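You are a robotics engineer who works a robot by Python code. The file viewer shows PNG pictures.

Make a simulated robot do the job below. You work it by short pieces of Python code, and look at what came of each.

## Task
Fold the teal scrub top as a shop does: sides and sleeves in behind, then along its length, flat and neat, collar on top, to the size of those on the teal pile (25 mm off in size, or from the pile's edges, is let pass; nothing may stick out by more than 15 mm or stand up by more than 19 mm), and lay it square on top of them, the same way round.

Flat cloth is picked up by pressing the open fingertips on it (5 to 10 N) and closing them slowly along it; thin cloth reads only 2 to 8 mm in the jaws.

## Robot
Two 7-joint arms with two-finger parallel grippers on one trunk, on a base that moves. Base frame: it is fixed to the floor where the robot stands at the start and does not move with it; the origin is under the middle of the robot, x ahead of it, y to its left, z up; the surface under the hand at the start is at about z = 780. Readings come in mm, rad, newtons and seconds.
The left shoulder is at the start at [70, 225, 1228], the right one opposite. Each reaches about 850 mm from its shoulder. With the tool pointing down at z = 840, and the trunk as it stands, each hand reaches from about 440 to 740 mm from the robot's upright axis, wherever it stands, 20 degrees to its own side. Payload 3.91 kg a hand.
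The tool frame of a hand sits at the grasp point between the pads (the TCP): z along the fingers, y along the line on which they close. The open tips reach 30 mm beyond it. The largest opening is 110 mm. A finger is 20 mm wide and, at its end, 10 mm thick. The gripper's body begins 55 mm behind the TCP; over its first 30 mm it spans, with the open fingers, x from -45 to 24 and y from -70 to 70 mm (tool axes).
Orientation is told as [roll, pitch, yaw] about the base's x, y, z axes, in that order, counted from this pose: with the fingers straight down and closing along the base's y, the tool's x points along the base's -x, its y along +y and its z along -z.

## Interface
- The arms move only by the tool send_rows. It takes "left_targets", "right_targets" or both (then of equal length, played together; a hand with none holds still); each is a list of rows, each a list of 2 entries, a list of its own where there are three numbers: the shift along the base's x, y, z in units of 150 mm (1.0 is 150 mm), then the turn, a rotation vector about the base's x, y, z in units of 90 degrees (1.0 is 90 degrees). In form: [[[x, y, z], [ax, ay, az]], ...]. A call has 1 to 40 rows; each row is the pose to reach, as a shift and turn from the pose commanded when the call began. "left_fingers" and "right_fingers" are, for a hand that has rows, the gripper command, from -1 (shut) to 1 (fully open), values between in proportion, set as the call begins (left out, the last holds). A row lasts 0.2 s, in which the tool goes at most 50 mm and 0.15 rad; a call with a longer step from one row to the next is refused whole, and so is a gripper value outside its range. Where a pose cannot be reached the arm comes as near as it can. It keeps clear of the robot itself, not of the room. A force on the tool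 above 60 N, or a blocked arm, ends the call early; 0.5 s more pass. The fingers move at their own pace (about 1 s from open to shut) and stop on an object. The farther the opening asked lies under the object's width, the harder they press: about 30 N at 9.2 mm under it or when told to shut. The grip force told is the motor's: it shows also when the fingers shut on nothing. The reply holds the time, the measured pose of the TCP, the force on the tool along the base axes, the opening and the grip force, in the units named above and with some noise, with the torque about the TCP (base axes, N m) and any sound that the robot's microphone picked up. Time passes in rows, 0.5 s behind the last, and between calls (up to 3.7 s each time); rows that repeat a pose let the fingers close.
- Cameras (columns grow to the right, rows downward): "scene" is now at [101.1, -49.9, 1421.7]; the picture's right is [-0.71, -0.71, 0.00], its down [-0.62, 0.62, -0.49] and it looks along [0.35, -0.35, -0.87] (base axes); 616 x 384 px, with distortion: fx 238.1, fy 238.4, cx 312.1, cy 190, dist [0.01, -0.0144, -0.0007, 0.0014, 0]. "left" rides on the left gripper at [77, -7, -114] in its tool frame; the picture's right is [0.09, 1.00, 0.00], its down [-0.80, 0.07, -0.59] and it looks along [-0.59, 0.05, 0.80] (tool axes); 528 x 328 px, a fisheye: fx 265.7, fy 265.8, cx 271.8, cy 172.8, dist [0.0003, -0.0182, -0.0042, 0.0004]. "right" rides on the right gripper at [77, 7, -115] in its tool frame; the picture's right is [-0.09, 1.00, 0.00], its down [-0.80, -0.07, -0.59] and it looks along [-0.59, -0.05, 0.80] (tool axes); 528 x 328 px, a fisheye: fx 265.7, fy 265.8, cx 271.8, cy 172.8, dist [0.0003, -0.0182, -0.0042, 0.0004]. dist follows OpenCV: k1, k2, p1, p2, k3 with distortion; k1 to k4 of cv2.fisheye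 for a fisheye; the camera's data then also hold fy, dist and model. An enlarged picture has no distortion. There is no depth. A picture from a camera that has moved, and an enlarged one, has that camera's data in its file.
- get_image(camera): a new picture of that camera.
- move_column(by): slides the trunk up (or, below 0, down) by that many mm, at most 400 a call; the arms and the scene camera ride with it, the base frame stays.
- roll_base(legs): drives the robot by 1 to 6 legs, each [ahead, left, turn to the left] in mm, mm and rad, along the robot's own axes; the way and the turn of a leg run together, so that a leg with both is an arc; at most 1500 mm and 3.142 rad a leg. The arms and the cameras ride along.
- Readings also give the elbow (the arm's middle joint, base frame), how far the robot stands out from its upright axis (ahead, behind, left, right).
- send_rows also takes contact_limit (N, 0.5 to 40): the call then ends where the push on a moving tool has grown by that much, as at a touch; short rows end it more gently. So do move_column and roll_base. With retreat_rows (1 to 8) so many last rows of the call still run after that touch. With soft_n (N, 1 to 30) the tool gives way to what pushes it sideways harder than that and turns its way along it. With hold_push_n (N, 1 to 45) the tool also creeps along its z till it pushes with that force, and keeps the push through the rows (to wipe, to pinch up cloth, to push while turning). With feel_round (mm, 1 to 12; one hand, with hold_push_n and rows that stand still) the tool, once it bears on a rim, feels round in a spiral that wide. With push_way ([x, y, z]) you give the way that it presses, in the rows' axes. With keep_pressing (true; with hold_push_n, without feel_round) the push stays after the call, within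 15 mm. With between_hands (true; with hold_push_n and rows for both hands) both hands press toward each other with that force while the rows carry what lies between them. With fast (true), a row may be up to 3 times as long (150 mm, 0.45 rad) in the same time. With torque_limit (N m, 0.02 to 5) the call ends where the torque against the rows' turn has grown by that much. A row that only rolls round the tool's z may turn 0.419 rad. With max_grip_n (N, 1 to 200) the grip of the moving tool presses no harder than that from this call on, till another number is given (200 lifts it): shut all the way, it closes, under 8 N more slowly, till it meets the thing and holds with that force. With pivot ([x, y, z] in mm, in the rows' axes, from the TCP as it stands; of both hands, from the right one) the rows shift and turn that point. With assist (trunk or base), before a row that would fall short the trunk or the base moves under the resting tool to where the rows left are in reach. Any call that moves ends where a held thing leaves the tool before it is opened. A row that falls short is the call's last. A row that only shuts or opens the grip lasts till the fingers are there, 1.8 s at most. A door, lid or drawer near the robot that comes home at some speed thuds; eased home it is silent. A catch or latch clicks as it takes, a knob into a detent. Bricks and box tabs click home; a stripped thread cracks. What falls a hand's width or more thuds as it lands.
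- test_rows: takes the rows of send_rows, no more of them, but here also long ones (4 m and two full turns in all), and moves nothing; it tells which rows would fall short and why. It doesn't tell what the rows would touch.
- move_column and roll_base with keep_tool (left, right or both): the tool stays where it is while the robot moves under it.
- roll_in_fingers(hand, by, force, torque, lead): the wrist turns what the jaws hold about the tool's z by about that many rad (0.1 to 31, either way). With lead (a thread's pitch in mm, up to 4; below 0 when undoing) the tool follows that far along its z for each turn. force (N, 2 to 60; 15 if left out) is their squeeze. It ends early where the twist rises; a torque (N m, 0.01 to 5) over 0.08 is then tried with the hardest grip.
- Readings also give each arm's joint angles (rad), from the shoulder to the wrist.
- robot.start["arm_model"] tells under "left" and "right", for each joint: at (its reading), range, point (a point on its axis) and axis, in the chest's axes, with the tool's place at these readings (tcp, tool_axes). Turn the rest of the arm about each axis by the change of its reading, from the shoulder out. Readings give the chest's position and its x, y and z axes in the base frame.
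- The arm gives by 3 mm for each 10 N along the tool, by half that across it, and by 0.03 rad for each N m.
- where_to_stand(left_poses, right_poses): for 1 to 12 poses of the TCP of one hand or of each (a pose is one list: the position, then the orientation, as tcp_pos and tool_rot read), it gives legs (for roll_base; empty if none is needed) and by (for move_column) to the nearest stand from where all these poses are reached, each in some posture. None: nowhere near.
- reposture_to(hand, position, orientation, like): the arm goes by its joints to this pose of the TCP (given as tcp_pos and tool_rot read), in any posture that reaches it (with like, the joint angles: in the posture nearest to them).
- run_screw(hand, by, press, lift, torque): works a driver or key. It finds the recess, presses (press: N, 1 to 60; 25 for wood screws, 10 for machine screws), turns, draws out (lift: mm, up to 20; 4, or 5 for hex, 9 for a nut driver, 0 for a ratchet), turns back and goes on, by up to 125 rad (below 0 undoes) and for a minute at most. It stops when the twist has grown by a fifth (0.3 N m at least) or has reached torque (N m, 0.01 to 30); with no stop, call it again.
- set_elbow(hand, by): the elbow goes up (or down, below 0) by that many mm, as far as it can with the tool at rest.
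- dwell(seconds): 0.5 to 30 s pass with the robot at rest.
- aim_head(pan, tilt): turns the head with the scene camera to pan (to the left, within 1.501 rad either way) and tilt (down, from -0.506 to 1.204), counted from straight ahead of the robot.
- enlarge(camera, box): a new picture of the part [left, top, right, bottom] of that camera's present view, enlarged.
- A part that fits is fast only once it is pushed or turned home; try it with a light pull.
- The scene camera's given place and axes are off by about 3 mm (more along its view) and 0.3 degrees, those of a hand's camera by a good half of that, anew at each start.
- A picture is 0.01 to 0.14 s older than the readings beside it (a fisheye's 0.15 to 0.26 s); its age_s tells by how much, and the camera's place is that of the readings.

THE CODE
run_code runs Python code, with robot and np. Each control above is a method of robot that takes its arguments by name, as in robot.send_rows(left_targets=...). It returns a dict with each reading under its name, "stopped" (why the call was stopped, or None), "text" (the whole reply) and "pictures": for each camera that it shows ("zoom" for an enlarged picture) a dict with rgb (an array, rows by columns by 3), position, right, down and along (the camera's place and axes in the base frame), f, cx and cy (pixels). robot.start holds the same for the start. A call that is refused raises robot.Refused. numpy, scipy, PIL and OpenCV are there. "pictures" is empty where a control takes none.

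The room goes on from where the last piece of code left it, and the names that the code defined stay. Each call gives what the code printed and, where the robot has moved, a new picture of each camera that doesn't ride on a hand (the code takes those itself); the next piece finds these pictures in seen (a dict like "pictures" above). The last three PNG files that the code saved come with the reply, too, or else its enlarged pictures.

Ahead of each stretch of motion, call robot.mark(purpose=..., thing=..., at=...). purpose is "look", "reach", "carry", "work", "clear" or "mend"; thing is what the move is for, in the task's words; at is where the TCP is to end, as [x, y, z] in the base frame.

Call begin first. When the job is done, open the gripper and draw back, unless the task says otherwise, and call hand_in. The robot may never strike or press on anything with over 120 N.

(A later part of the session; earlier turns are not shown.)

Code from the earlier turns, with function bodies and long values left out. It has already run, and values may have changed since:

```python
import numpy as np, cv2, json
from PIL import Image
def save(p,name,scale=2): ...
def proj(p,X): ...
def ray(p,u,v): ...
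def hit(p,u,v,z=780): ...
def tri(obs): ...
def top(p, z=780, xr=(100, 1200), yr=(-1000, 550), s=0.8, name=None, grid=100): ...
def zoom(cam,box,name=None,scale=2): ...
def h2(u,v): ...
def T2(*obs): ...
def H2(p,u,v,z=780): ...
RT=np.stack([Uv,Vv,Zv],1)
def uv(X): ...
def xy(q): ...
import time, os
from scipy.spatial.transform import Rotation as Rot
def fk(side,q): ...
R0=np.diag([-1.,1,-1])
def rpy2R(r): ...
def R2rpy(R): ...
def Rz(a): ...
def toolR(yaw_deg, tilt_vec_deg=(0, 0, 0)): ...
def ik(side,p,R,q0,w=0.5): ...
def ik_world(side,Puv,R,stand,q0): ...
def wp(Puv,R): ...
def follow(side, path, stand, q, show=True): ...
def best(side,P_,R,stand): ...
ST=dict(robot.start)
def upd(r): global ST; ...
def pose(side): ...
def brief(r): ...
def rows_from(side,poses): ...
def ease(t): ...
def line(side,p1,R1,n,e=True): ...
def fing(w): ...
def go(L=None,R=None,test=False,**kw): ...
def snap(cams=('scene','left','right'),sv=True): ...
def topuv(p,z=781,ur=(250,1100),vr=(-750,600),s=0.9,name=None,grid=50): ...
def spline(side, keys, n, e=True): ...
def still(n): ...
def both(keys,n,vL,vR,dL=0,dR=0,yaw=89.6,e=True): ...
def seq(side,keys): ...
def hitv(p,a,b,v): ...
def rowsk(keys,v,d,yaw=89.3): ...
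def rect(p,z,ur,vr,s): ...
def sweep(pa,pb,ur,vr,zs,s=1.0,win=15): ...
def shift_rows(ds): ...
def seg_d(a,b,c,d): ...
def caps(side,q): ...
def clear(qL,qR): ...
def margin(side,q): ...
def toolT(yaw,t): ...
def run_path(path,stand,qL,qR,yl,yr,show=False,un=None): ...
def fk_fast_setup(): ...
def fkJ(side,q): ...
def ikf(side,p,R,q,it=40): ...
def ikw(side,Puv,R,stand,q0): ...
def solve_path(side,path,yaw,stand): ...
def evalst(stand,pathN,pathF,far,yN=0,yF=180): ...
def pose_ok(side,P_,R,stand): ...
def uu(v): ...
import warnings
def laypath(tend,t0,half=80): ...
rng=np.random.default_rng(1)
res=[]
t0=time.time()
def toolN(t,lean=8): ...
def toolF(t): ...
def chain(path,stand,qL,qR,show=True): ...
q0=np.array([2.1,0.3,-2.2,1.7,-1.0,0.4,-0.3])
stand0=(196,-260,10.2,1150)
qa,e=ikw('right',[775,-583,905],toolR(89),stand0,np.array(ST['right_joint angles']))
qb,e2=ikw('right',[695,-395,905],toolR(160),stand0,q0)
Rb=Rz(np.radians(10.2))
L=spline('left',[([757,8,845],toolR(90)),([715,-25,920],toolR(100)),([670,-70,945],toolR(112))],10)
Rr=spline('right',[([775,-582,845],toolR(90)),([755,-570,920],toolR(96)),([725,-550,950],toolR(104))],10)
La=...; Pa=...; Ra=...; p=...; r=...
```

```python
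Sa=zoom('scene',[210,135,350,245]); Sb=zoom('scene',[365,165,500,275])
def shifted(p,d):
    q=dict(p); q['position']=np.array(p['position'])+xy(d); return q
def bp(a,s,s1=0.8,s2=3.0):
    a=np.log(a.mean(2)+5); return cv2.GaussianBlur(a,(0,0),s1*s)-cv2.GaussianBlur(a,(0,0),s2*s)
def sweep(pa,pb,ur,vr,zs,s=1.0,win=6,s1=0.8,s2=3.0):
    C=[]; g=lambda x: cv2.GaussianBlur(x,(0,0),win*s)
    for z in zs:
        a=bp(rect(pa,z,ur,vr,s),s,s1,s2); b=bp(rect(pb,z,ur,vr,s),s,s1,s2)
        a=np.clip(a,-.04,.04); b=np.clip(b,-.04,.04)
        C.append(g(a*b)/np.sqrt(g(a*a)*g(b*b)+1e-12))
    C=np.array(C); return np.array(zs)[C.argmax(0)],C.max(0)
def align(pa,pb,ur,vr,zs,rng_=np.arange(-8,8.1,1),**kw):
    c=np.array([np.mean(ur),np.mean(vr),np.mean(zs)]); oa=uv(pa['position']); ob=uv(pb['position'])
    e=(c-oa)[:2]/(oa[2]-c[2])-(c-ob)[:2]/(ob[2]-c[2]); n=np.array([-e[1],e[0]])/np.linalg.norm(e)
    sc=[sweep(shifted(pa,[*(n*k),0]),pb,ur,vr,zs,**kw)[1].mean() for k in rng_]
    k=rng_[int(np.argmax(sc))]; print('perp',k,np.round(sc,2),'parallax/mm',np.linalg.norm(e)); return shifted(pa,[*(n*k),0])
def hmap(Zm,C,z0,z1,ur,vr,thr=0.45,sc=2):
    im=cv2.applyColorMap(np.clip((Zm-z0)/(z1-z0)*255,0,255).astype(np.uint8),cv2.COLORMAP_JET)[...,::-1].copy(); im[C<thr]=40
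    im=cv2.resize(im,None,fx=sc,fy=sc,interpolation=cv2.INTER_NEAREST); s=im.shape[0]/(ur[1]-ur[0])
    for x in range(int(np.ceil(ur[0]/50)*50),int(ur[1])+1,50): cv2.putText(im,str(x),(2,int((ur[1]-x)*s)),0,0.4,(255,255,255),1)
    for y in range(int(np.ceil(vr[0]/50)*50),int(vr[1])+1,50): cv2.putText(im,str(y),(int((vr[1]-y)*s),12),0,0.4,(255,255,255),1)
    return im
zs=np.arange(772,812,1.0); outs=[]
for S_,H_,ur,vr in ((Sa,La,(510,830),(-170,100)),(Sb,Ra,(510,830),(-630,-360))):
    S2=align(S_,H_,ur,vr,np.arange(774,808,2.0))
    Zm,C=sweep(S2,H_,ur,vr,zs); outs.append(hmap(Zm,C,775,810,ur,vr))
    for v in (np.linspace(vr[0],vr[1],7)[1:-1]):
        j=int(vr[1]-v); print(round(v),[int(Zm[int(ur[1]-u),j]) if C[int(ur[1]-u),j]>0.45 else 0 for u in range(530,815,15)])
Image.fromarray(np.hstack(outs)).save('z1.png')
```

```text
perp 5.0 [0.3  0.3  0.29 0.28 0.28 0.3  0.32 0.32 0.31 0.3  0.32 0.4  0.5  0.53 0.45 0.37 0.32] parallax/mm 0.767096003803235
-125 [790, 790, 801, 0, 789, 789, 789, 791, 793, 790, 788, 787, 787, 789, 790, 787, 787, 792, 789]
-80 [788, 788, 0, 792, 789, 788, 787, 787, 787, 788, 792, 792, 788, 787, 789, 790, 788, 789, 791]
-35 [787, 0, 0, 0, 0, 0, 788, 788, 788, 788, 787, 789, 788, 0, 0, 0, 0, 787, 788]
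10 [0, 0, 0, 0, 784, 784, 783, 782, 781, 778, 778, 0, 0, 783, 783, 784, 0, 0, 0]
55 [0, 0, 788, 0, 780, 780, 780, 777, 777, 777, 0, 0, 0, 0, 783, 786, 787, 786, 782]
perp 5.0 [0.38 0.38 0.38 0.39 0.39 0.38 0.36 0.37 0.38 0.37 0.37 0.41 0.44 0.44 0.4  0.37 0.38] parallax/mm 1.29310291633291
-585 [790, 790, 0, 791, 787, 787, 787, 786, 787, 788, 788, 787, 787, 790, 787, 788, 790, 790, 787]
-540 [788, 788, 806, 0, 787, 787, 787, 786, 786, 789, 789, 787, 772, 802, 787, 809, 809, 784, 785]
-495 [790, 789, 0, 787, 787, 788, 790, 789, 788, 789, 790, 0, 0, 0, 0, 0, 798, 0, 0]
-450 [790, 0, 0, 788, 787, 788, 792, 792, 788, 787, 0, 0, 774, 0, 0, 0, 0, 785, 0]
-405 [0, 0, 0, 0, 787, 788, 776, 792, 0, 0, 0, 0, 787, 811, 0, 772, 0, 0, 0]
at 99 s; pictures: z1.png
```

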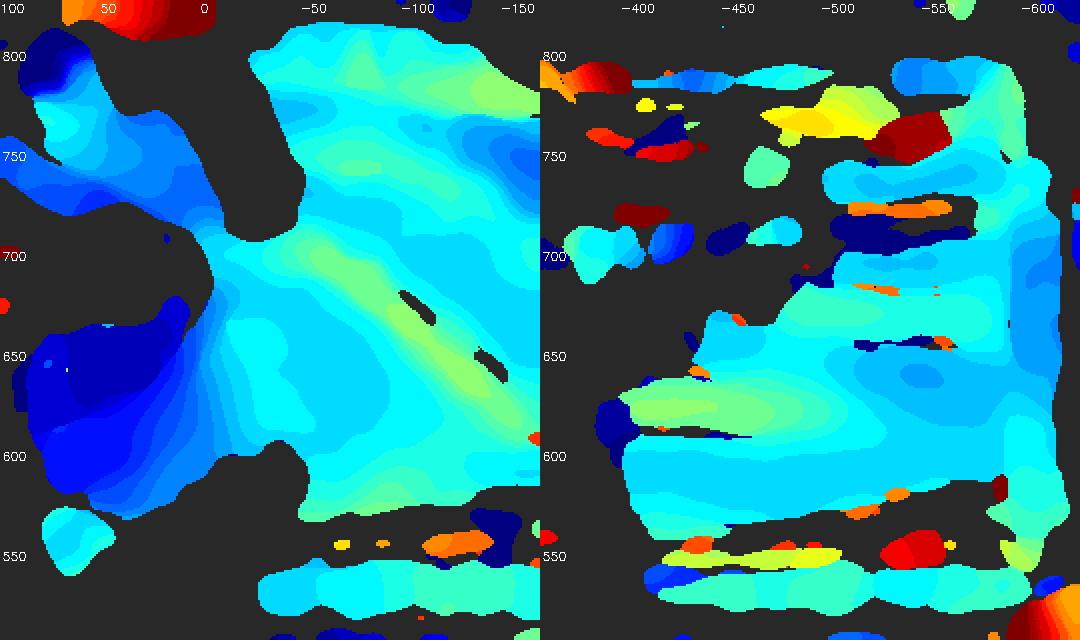

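```python
a=topuv(Pa['left'],790,(480,860),(-200,120),1.7,None); b=topuv(Pa['right'],790,(480,860),(-640,-320),1.7,None)
Image.fromarray(np.hstack([a,b])).save('z1.png')
topuv(p,790,(480,860),(-660,140),1.5,'z2.png');
```

```text
at 99 s; pictures: z1.png, z2.png
```

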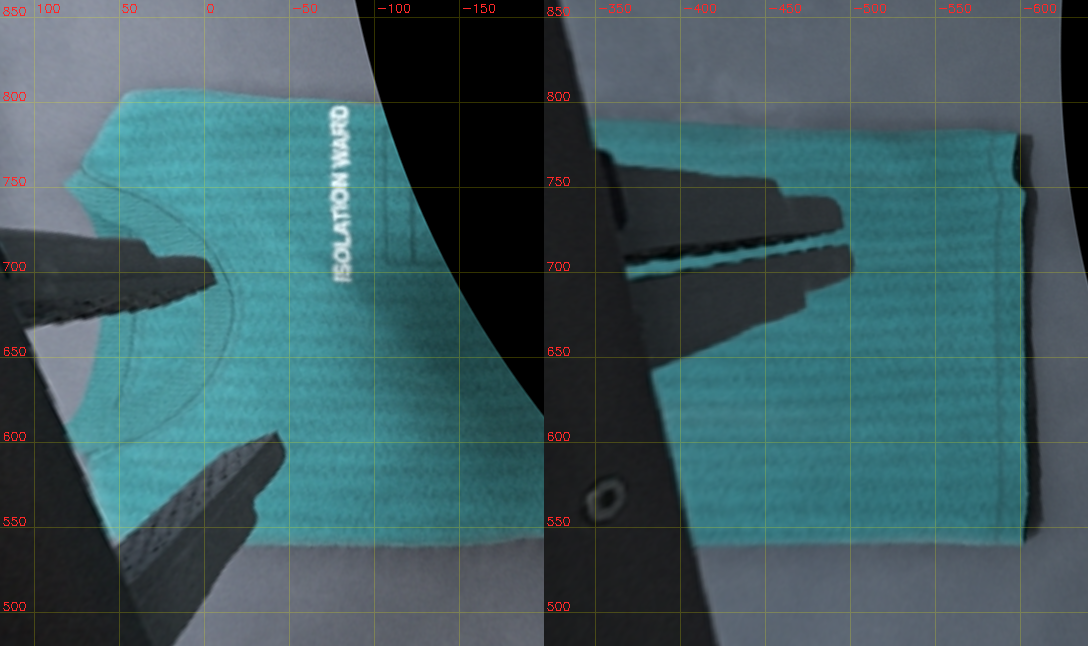

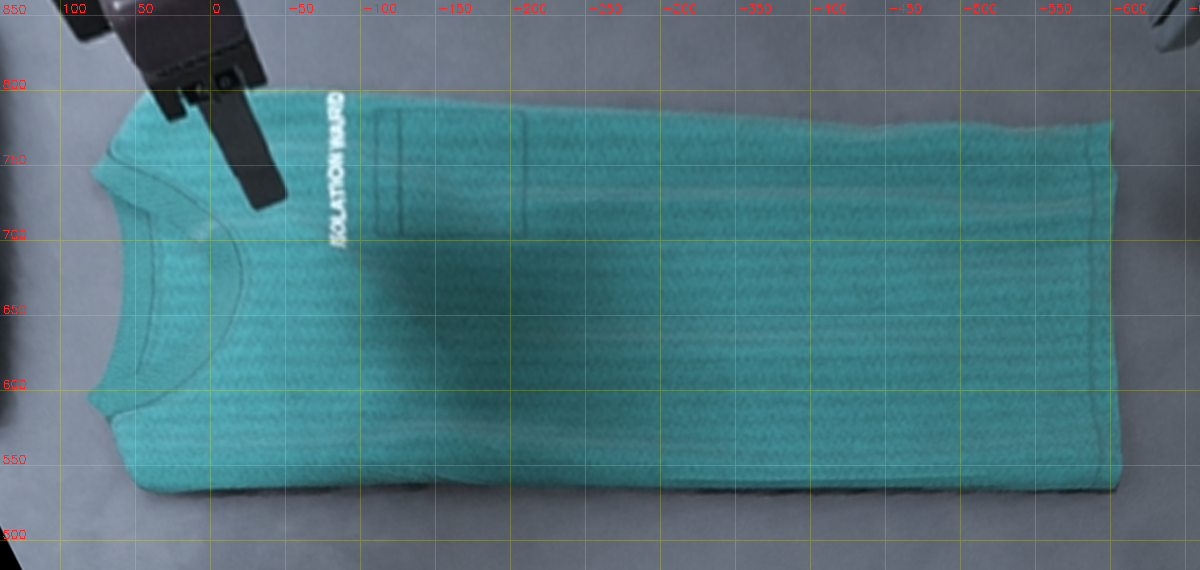

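```python
R180=toolR(179.0)
dL=[(783,-175),(789,-22),(553,-2),(554,-152)]; dR=[(553,-395),(553,-548),(767,-522),(772,-375)]
def big(side,ds):
    out=[]
    for i,(u,v) in enumerate(ds): out+=[(xy([u,v,850]),R180),(xy([u,v,814]),R180),(xy([u,v,850]),R180)]
    return out
r=go(big('left',dL),big('right',dR),test=True)
```

```text
right hand would fall short: row 10, 11, 12 (row 10: joint 1, 2 at its end (1 is at the shoulder); short by 26.0 mm and 0.0 rad; another posture of the arm reaches the last pose; with assist the robot looks for a place from which the rows are in reach)
at 99 s; pictures: scene
```

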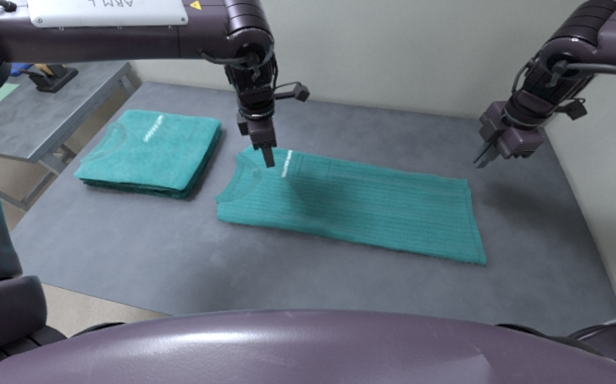

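```python
dL=[(789,-22),(553,-2),(554,-152)]; dR=[(767,-522),(553,-548),(553,-395)]
r=go(big('left',dL+[(783,-175)]),big('right',dR+[(772,-375)]),test=True)
dL=[(783,-175),(789,-22),(553,-2)]
r=go(big('left',dL),big('right',dR),test=True)
```

```text
right hand would fall short: row 10, 11, 12 (row 10: joint 1, 2 at its end (1 is at the shoulder); short by 28.0 mm and 0.0 rad; another posture of the arm reaches the last pose; with assist the robot looks for a place from which the rows are in reach)
every row is in reach
at 99 s; pictures: scene
```

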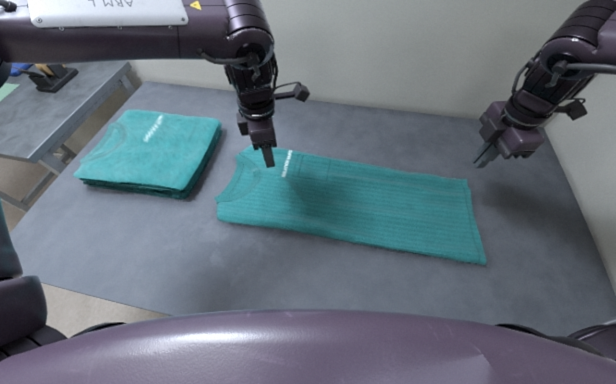

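```python
robot.mark(purpose='work',thing='teal scrub top: press the side folds flat',at=[float(x) for x in xy([783,-175,814])])
L=spline('left',[([765,-160,880],toolR(170)),([783,-175,842],R180),([783,-175,814.5],R180)],15)
Rr=spline('right',[([762,-526,880],toolR(170)),([767,-522,842],R180),([767,-522,814.5],R180)],15)
L.append(L[-1]); Rr.append(Rr[-1])
r=go(L,Rr,test=True)
if 'every row' in r['text']:
    r=go(L,Rr,left_fingers=fing(72),right_fingers=fing(72))
    Pb=snap(('left','right'))
```

```text
every row is in reach
Traceback (most recent call last):
  File "code71", line 8, in <module>
    r=go(L,Rr,left_fingers=fing(72),right_fingers=fing(72))
  File "code11", line 34, in go
    r=upd(robot.send_rows(**a,**kw)); brief(r); return r
          ~~~~~~~~~~~~~~~^^^^^^^^^^
Refused: row 5 steps farther than a row can; nothing moved
at 99 s; pictures: scene
```

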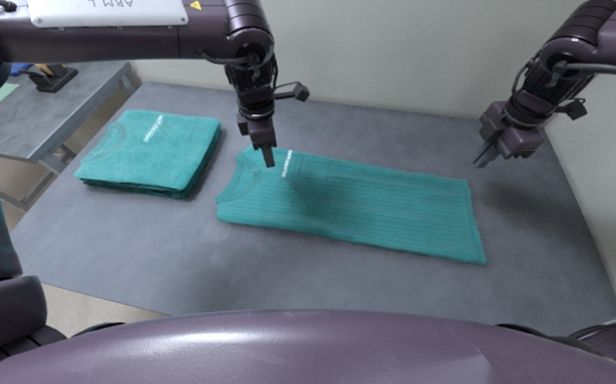

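```python
def spl2(side,pts,R1,n,frac=0.85):
    ps=spline(side,[(k,R1) for k in pts],n); p0,Ra=pose(side); rv=Rot.from_matrix(R1@Ra.T).as_rotvec()
    out=[]
    for i,(p_,_) in enumerate(ps):
        t=min(1,(i+1)/(n*frac)); s=0.5*t+0.5*ease(t)
        out.append((p_,Rot.from_rotvec(rv*s).as_matrix()@Ra))
    return out
def steps(side,ps):
    p0,Ra=pose(side); m=[0,0]
    for p_,R_ in ps:
        m=[max(m[0],np.linalg.norm(p_-p0)),max(m[1],Rot.from_matrix(R_@Ra.T).magnitude())]; p0,Ra=p_,R_
    return np.round(m,3)
L=spl2('left',[[765,-160,880],[783,-175,842],[783,-175,814.5]],R180,15,0.8)
Rr=spl2('right',[[762,-526,880],[767,-522,842],[767,-522,814.5]],R180,15,0.8)
L.append(L[-1]); Rr.append(Rr[-1]); print(steps('left',L),steps('right',Rr))
r=go(L,Rr,left_fingers=fing(72),right_fingers=fing(72))
Pb=snap(('left','right'))
```

```text
[20.94  0.12] [14.15  0.14]
t 102.5 stopped None
  left uvz [ 784.3 -175.4  816. ] rpy [  0.    0.2 179.2] F [-1.1  0.7  1.2] w 71.8 gf 0.1 q [ 1.61 -0.22 -2.12  0.66 -1.23  0.46 -0.82] el [ 520.  -55. 1151.]
  right uvz [ 766.4 -521.8  816.5] rpy [ -0.3   0.  179.3] F [-0.2  2.3  5.3] w 72.2 gf 0.1 q [-1.03  2.44  0.41  1.57 -0.77  0.41 -0.58] el [ 542. -614. 1256.]
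  chest [ 197.4 -260.8 1149.9] base [137.6, -295.4, -0.036] out [700.0, 260.0, 290.0, 490.0]
at 103 s; pictures: scene, left.png, right.png
```

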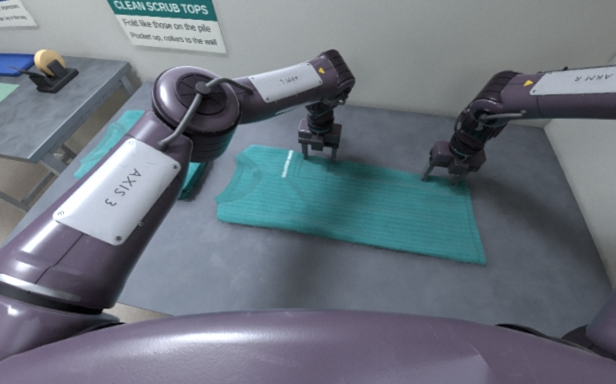

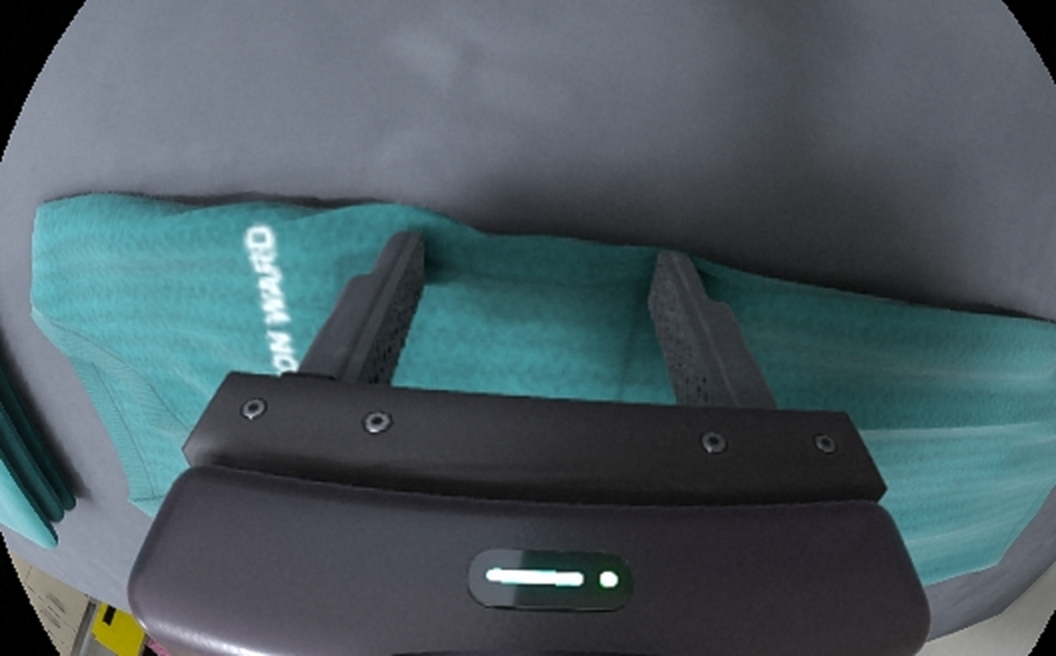

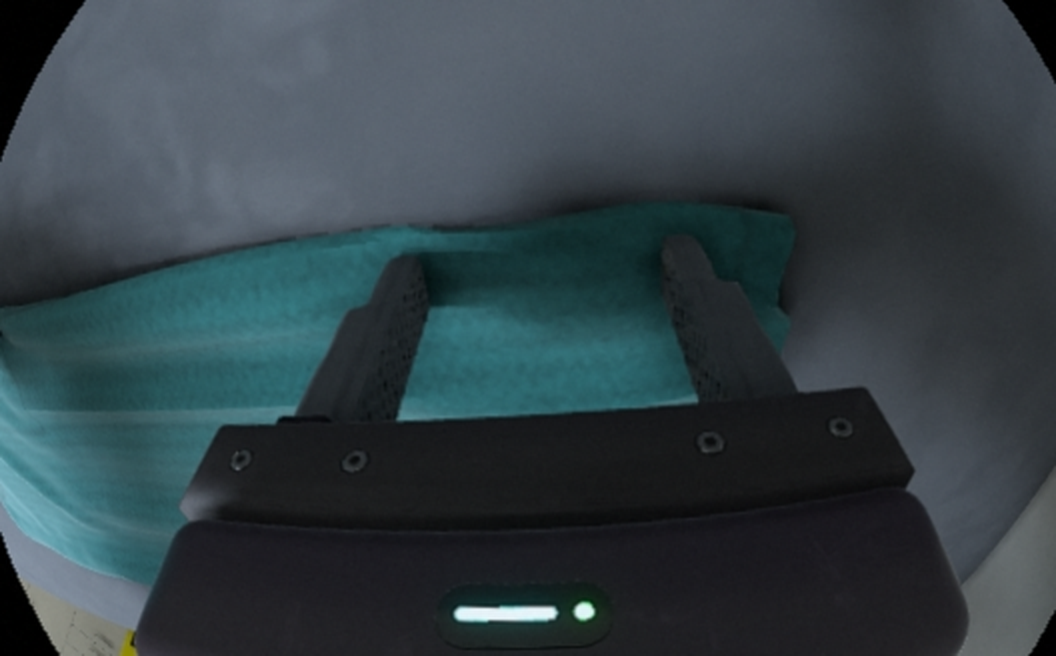

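```python
def hop(side,u,v,zend,n,R1=None,h=848):
    p0=uv(pose(side)[0]); R1=R180 if R1 is None else R1
    d=np.array([u,v])-p0[:2]
    pts=[[*(p0[:2]+0.01*d),h-10],[*(p0[:2]+0.2*d),h+2],[*(p0[:2]+0.8*d),h+2],[u,v,h-12],[u,v,zend]]
    ps=spl2(side,pts,R1,n); ps.append(ps[-1]); return ps
for (a,b) in (((791,-22),(552,-548)),((553,-2),(552,-395))):
    robot.mark(purpose='work',thing='teal scrub top: press the side folds flat',at=[float(x) for x in xy([*a,814])])
    L=hop('left',*a,813.5,11); Rr=hop('right',*b,813,11); print(steps('left',L),steps('right',Rr))
    r=go(L,Rr)
    if r['stopped']: break
Pb=snap(('left','right'))
p=zoom('scene',[180,110,520,322],'z1.png')
```

```text
[28.08  0.  ] [36.11  0.  ]
t 105.1 stopped None
  left uvz [789.7 -21.3 814.7] rpy [  0.    0.2 178.7] F [0.5 0.4 4.9] w 71.9 gf 0.0 q [ 1.64  0.12 -2.14  0.82 -1.18  0.43 -1.01] el [ 513.   46. 1162.]
  right uvz [ 551.7 -547.8  814.9] rpy [  0.3   0.4 178.7] F [ 1.8 -2.  11. ] w 72.2 gf 0.2 q [-0.37  1.94 -0.12  2.32 -0.97 -0.07 -0.6 ] el [ 407. -735. 1243.]
  chest [ 195.7 -260.3 1151. ] base [137.7, -295.5, -0.036] out [730.0, 260.0, 320.0, 590.0]
[39.1  0. ] [28.21  0.  ]
t 107.9 stopped None
  left uvz [552.7  -1.6 814. ] rpy [  0.2  -0.2 179.2] F [-2.8  1.2 11.9] w 71.9 gf 0.1 q [ 1.77  0.82 -2.06  2.04 -1.2  -0.03 -0.58] el [ 398.  215. 1184.]
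  right uvz [ 551.9 -393.9  814.6] rpy [ -0.1  -0.3 179.2] F [ 1.4  1.1 14.9] w 72.2 gf 0.0 q [-1.01  2.43  0.62  2.31 -0.89 -0.03  0.01] el [ 539. -616. 1260.]
  chest [ 194.7 -259.1 1149.9] base [137.6, -295.5, -0.036] out [500.0, 260.0, 510.0, 490.0]
at 108 s; pictures: scene, left.png, right.png, z1.png
```

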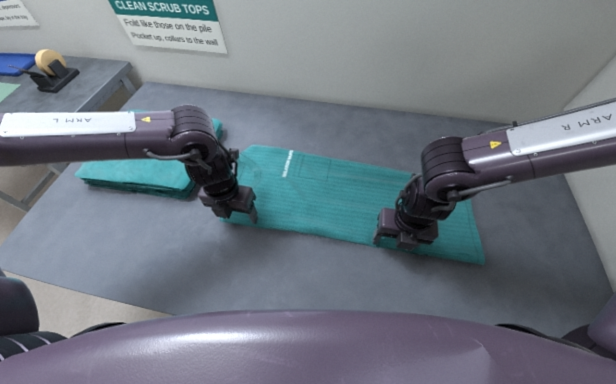

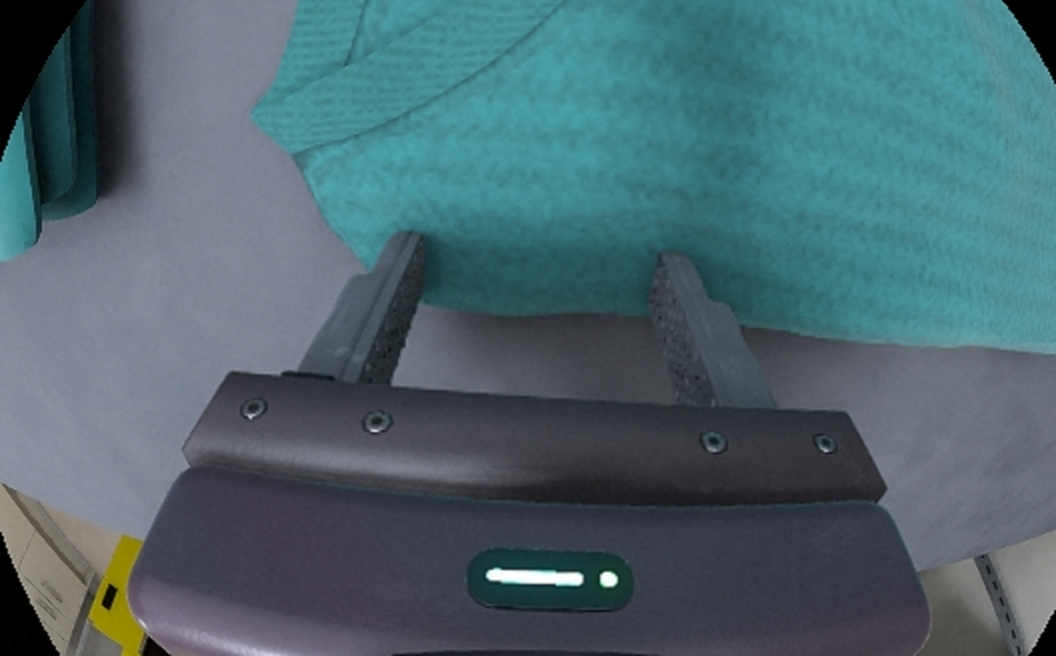

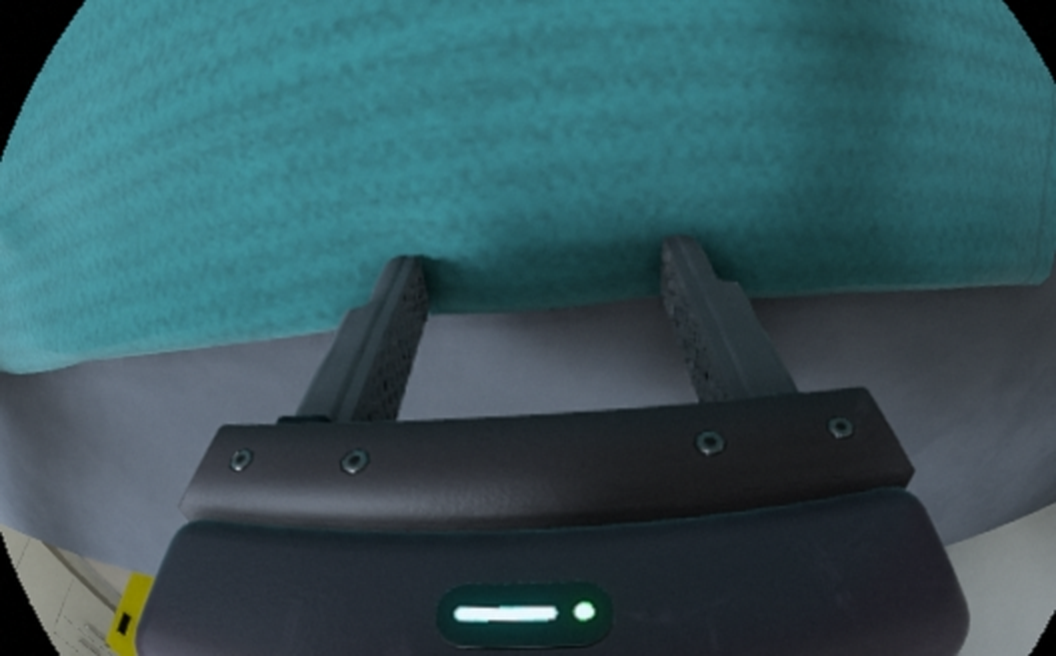

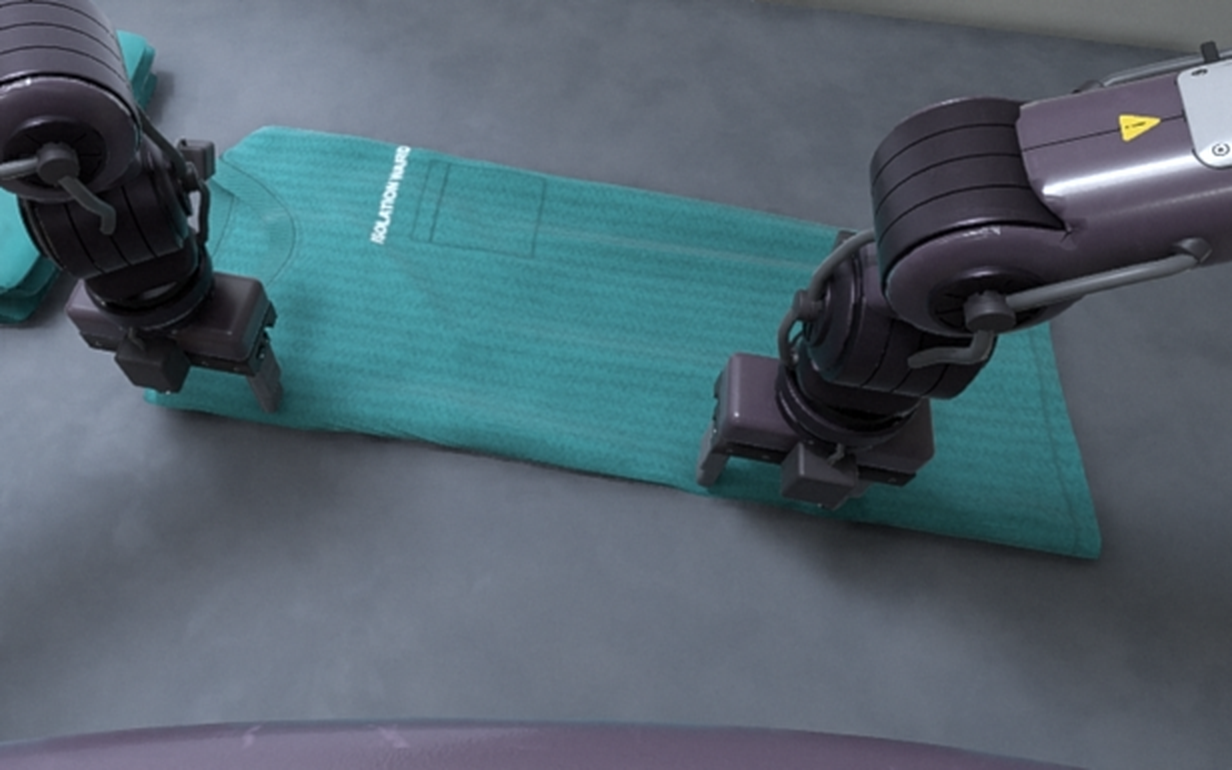

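```python
robot.mark(purpose='work',thing='teal scrub top: press the side folds flat',at=[float(x) for x in xy([553,-150,815])])
L=hop('left',553,-148,816,11)
Rr=spl2('right',[[553,-396,845],[590,-420,925],[650,-440,950]],R180,12)
r=go(L,Rr)
qb,e2=ikw('right',[772,-375,930],R180,(196,-260,10.2,1150),np.array([2.0,0.5,-2.2,1.5,-1.0,0.4,-0.3])); print(qb,e2)
qa=np.array(ST['right_joint angles'])
for k in np.linspace(0,1,7):
    p_,R_,pts=fk('right',qa+(qb-qa)*k); print((Rb@p_+[196,-260,1150]).round(),(Rb@pts[3]+[196,-260,1150]).round(),(Rb@R_)[:,2])
```

```text
t 110.8 stopped None
  left uvz [ 553.  -149.   814.7] rpy [ -0.2  -0.1 179.2] F [0.2 1.  7. ] w 71.9 gf 0.1 q [ 1.75  0.34 -2.    1.97 -1.17  0.01 -0.16] el [ 488.  106. 1193.]
  right uvz [ 650.3 -441.4  945.1] rpy [ -0.2  -0.4 179.2] F [0.5 0.6 1.2] w 72.2 gf 0.1 q [-0.62  2.32  0.6   2.11 -1.11  0.42 -0.3 ] el [ 474. -654. 1313.]
  chest [ 196.6 -260.2 1149.8] base [137.6, -295.4, -0.036] out [520.0, 260.0, 380.0, 520.0]
[ 2.11  0.52 -2.3   1.51 -1.15  0.49 -0.46] 0.09174749065042641
[ 646. -440.  949.] [ 472. -652. 1315.] [-0. -0. -1.]
[ 671. -554.  964.] [ 388. -725. 1278.] [ 0.09  0.17 -0.98]
[ 669. -565.  921.] [ 360. -759. 1192.] [ 0.11  0.43 -0.9 ]
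[ 679. -480.  877.] [ 403. -748. 1116.] [ 0.01  0.63 -0.77]
[ 685. -371.  865.] [ 485. -699. 1102.] [-0.17  0.64 -0.75]
[ 701. -324.  872.] [ 553. -630. 1166.] [-0.22  0.4  -0.89]
[ 772. -375.  930.] [ 557. -558. 1278.] [ 0. -0. -1.]
at 111 s; pictures: scene
```

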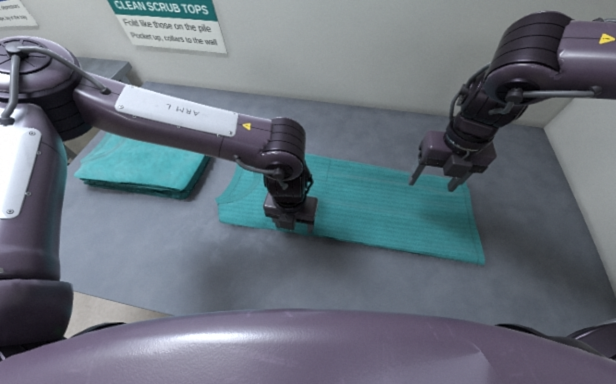

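```python
robot.mark(purpose='reach',thing='teal scrub top, far fold near the middle',at=[float(x) for x in xy([772,-378,815])])
qb,e2=ikw('right',[765,-385,945],R180,(196,-260,10.2,1150),qb)
try:
    r=upd(robot.reposture_to(hand='right',position=[float(x) for x in xy([765,-385,945])],orientation=[float(x) for x in R2rpy(R180)],like=[float(x) for x in qb])); brief(r)
except robot.Refused as e: print('refused',e)
```

```text
t 116.6 stopped None
  left uvz [ 553.1 -149.   814.7] rpy [ -0.2   0.  179.1] F [0.2 1.6 5.4] w 71.9 gf 0.0 q [ 1.75  0.34 -2.    1.97 -1.17  0.01 -0.16] el [ 488.  106. 1193.]
  right uvz [ 765.1 -385.3  945.1] rpy [  0.    0.  179.2] F [ 1.4  1.  -0.7] w 72.2 gf 0.0 q [ 2.15  0.57 -2.27  1.57 -1.22  0.48 -0.47] el [ 549. -576. 1282.]
  chest [ 197.1 -259.9 1149.5] base [137.6, -295.5, -0.036] out [640.0, 260.0, 380.0, 460.0]
at 117 s; pictures: scene
```

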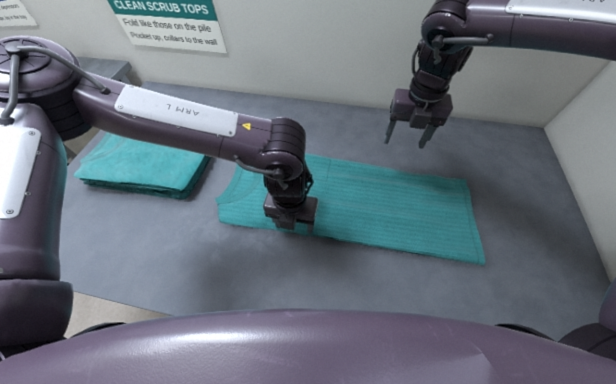

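```python
robot.mark(purpose='work',thing='teal scrub top: press the side folds flat',at=[float(x) for x in xy([773,-378,814])])
Rr=spl2('right',[[772,-379,860],[773,-378,813.5]],R180,9); Rr.append(Rr[-1])
L=spl2('left',[[553,-150,840],[556,-175,868]],R180,10)
r=go(L,Rr)
Pb=snap(('left','right'))
def two(ks,uN=568,uF=763,Rn=None):
    return [(xy([uN,v,z]),toolR(180,(t,0,0))) for v,z,t in ks],[(xy([uF,v,z]),toolR(180,(t,0,0))) for v,z,t in ks]
L,Rr=two([(-276,865,0),(-276,814,0),(-276,900,0),(-276,1000,0),(-276,1080,0),(-276,1140,0)])
r=go(L,Rr,test=True)
```

```text
t 119.2 stopped None
  left uvz [ 556.1 -174.5  865.9] rpy [ -0.1  -0.1 178.7] F [ 0.7 -0.1 -1.7] w 71.9 gf 0.1 q [ 1.83  0.29 -1.89  1.98 -1.25  0.13 -0.1 ] el [ 490.   91. 1219.]
  right uvz [ 772.7 -377.6  815.3] rpy [ -0.1  -0.1 178.6] F [-0.2  1.   6.5] w 72.2 gf 0.1 q [ 1.81  0.56 -2.2   1.44 -1.1   0.26 -0.48] el [ 582. -564. 1200.]
  chest [ 197.3 -259.7 1149.4] base [137.6, -295.5, -0.036] out [650.0, 260.0, 360.0, 450.0]
every row is in reach
at 119 s; pictures: scene, left.png, right.png
```

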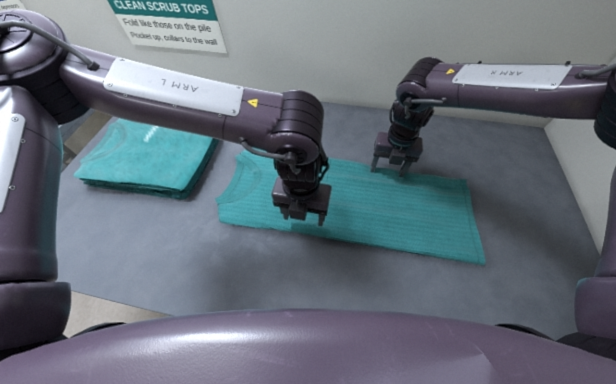

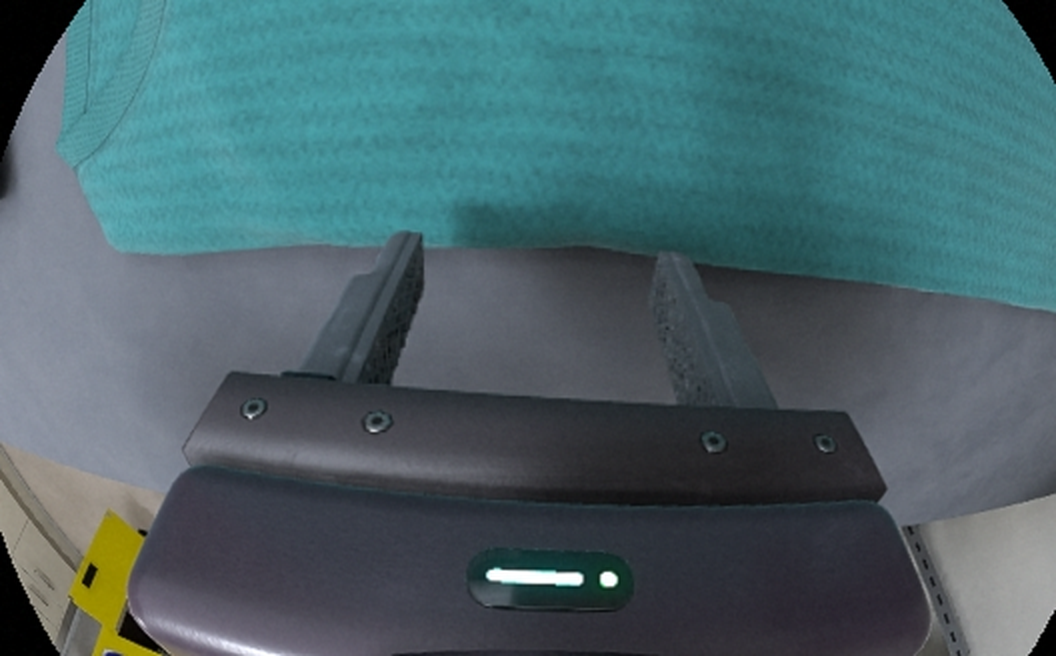

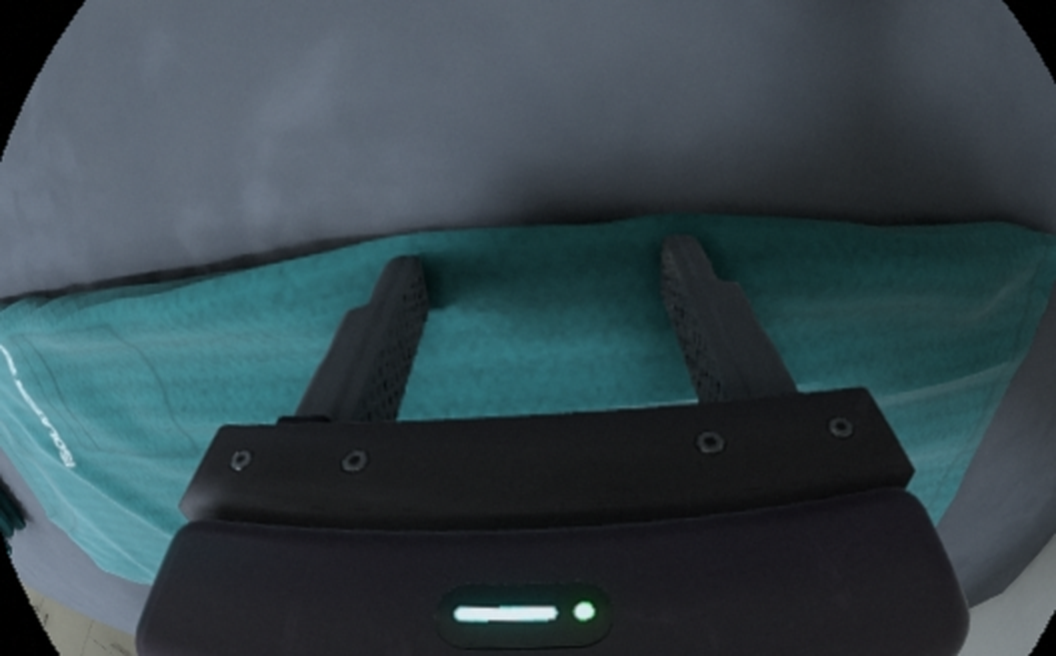

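```python
robot.mark(purpose='reach',thing='teal scrub top, middle line for the length fold',at=[float(x) for x in xy([566,-272,815])])
Rm=toolR(178.7)
L=spl2('left',[[564,-255,856],[568,-272,838],[568,-272,818]],Rm,11)
Rr=hop('right',764,-276.4,819,10,Rm)
r=go(L,Rr,test=True)
if 'every row' in r['text']:
    r=go(L,Rr)
    z0=[(0,0,0)]*4
    r=upd(robot.send_rows(left_targets=shift_rows(z0+[(-1.5,0,0),(-3,0,0),(-3,0,0)]),right_targets=shift_rows(z0+[(1.5,0,0),(3,0,0),(3,0,0)]),hold_push_n=8)); brief(r)
    Pb=snap(('left','right'))
```

```text
every row is in reach
t 121.7 stopped None
  left uvz [ 567.5 -272.1  817.8] rpy [  0.2  -0.2 178.7] F [-0.9  0.7  1.1] w 71.9 gf 0.0 q [ 1.75 -0.06 -1.96  1.69 -1.15  0.13 -0.02] el [ 517.  -10. 1196.]
  right uvz [ 764.2 -276.3  817.3] rpy [ -0.1  -0.1 178.7] F [0.2 1.7 2.4] w 72.2 gf 0.0 q [ 1.76  0.3  -2.13  1.32 -1.12  0.29 -0.34] el [ 598. -490. 1194.]
  chest [ 197.9 -259.9 1149.1] base [137.6, -295.5, -0.036] out [660.0, 260.0, 280.0, 380.0]
t 123.3 stopped None
  left uvz [ 566.5 -272.3  814.6] rpy [  0.2   0.1 178.8] F [ 1.7 -0.9  8.1] w 71.9 gf 0.0 q [ 1.75 -0.07 -1.96  1.69 -1.14  0.12 -0.02] el [ 519.  -12. 1194.]
  right uvz [ 766.3 -275.8  814.7] rpy [  0.   -0.2 178.7] F [-0.7  1.3  9. ] w 72.2 gf 0.0 q [ 1.75  0.3  -2.13  1.3  -1.12  0.3  -0.35] el [ 599. -487. 1191.]
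  chest [ 196.6 -259.7 1149.2] base [137.7, -295.5, -0.036] out [660.0, 260.0, 280.0, 380.0]
at 123 s; pictures: scene, left.png, right.png
```

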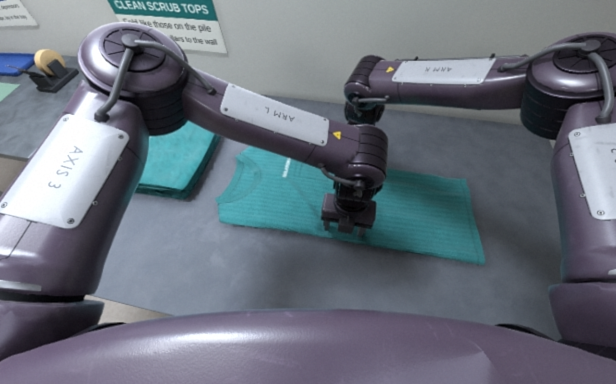

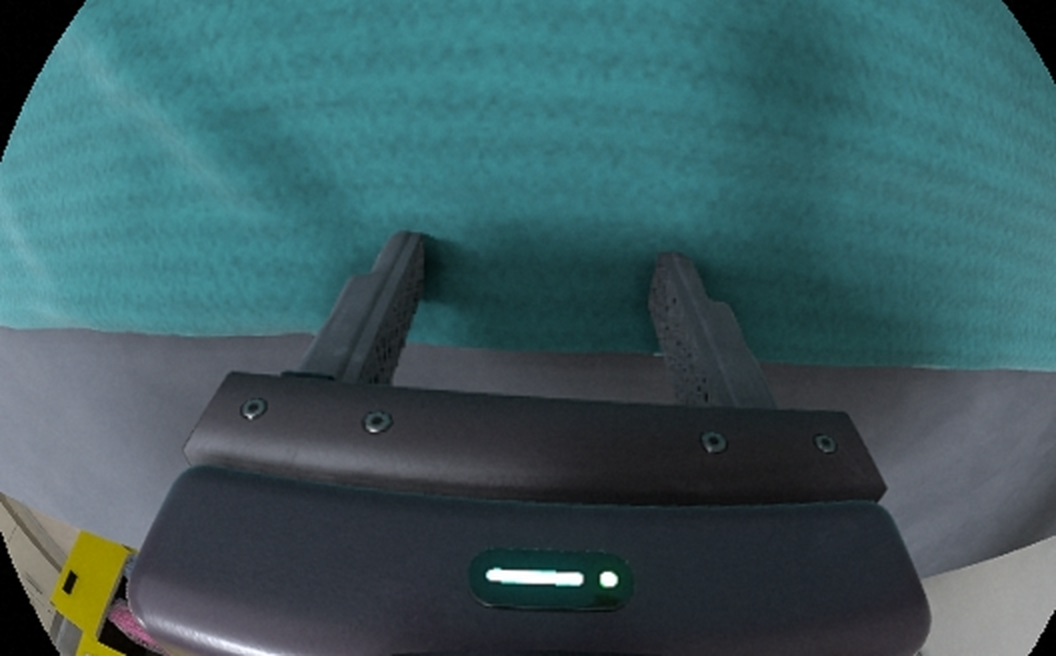

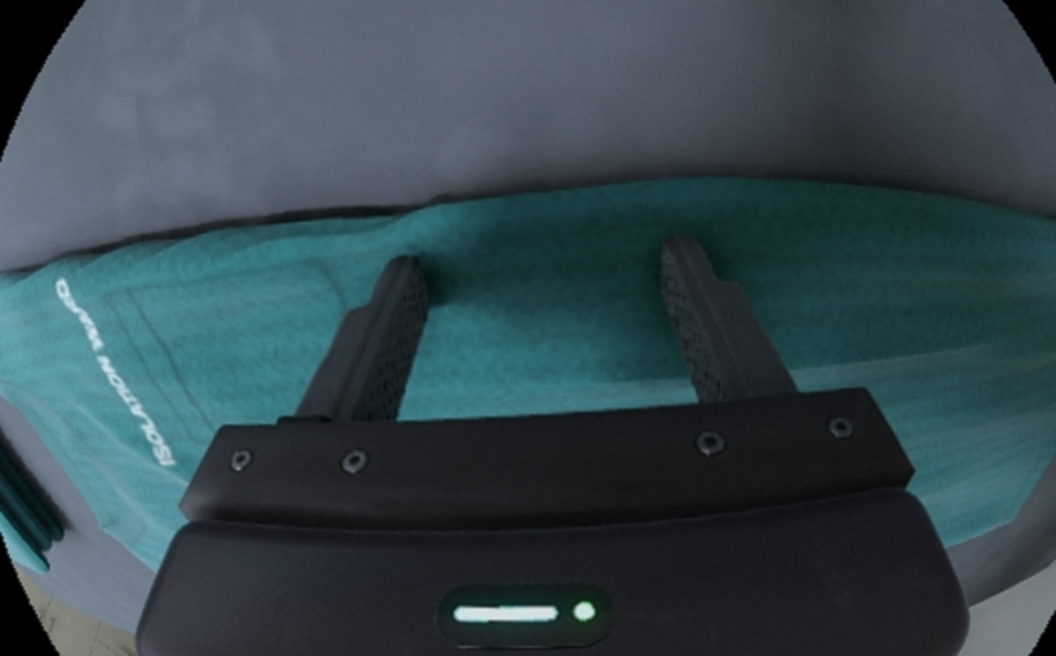

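```python
robot.mark(purpose='work',thing='teal scrub top: pinch the middle line',at=[float(x) for x in xy([566,-272,815])])
r=upd(robot.send_rows(left_targets=still(3),right_targets=still(3),hold_push_n=9,left_fingers=fing(50),right_fingers=fing(50))); brief(r)
r=upd(robot.send_rows(left_targets=still(3),right_targets=still(3),hold_push_n=9,left_fingers=fing(28),right_fingers=fing(28))); brief(r)
p=zoom('scene',[290,180,410,255],'z1.png')
q=zoom('right',[170,50,370,200],'z2.png')
s=zoom('left',[170,60,370,200],'z3.png')
```

```text
t 125.1 stopped None
  left uvz [ 565.1 -272.6  814.6] rpy [  0.1   0.  178.8] F [-0.6 -0.3  8.9] w 50.6 gf 1.4 q [ 1.74 -0.07 -1.96  1.69 -1.15  0.12 -0.02] el [ 519.  -12. 1194.]
  right uvz [ 766.5 -275.7  814.7] rpy [  0.    0.2 178.7] F [-0.   0.6  8.5] w 50.1 gf 1.5 q [ 1.75  0.3  -2.13  1.31 -1.12  0.29 -0.34] el [ 599. -488. 1191.]
  chest [ 196.3 -259.8 1149.1] base [137.6, -295.4, -0.036] out [660.0, 260.0, 280.0, 380.0]
t 127.1 stopped None
  left uvz [ 565.1 -272.7  814.9] rpy [  0.1   0.  178.7] F [ 0.2 -0.6  9.3] w 28.3 gf 1.7 q [ 1.74 -0.07 -1.96  1.69 -1.15  0.12 -0.02] el [ 519.  -12. 1194.]
  right uvz [ 766.8 -275.9  814.9] rpy [  0.    0.1 178.8] F [-0.  -1.2  9.2] w 28.3 gf 2.1 q [ 1.75  0.3  -2.13  1.3  -1.12  0.29 -0.35] el [ 599. -487. 1191.]
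  chest [ 196.1 -259.8 1149.1] base [137.6, -295.5, -0.036] out [660.0, 260.0, 280.0, 380.0]
at 127 s; pictures: scene, z1.png, z2.png, z3.png
```

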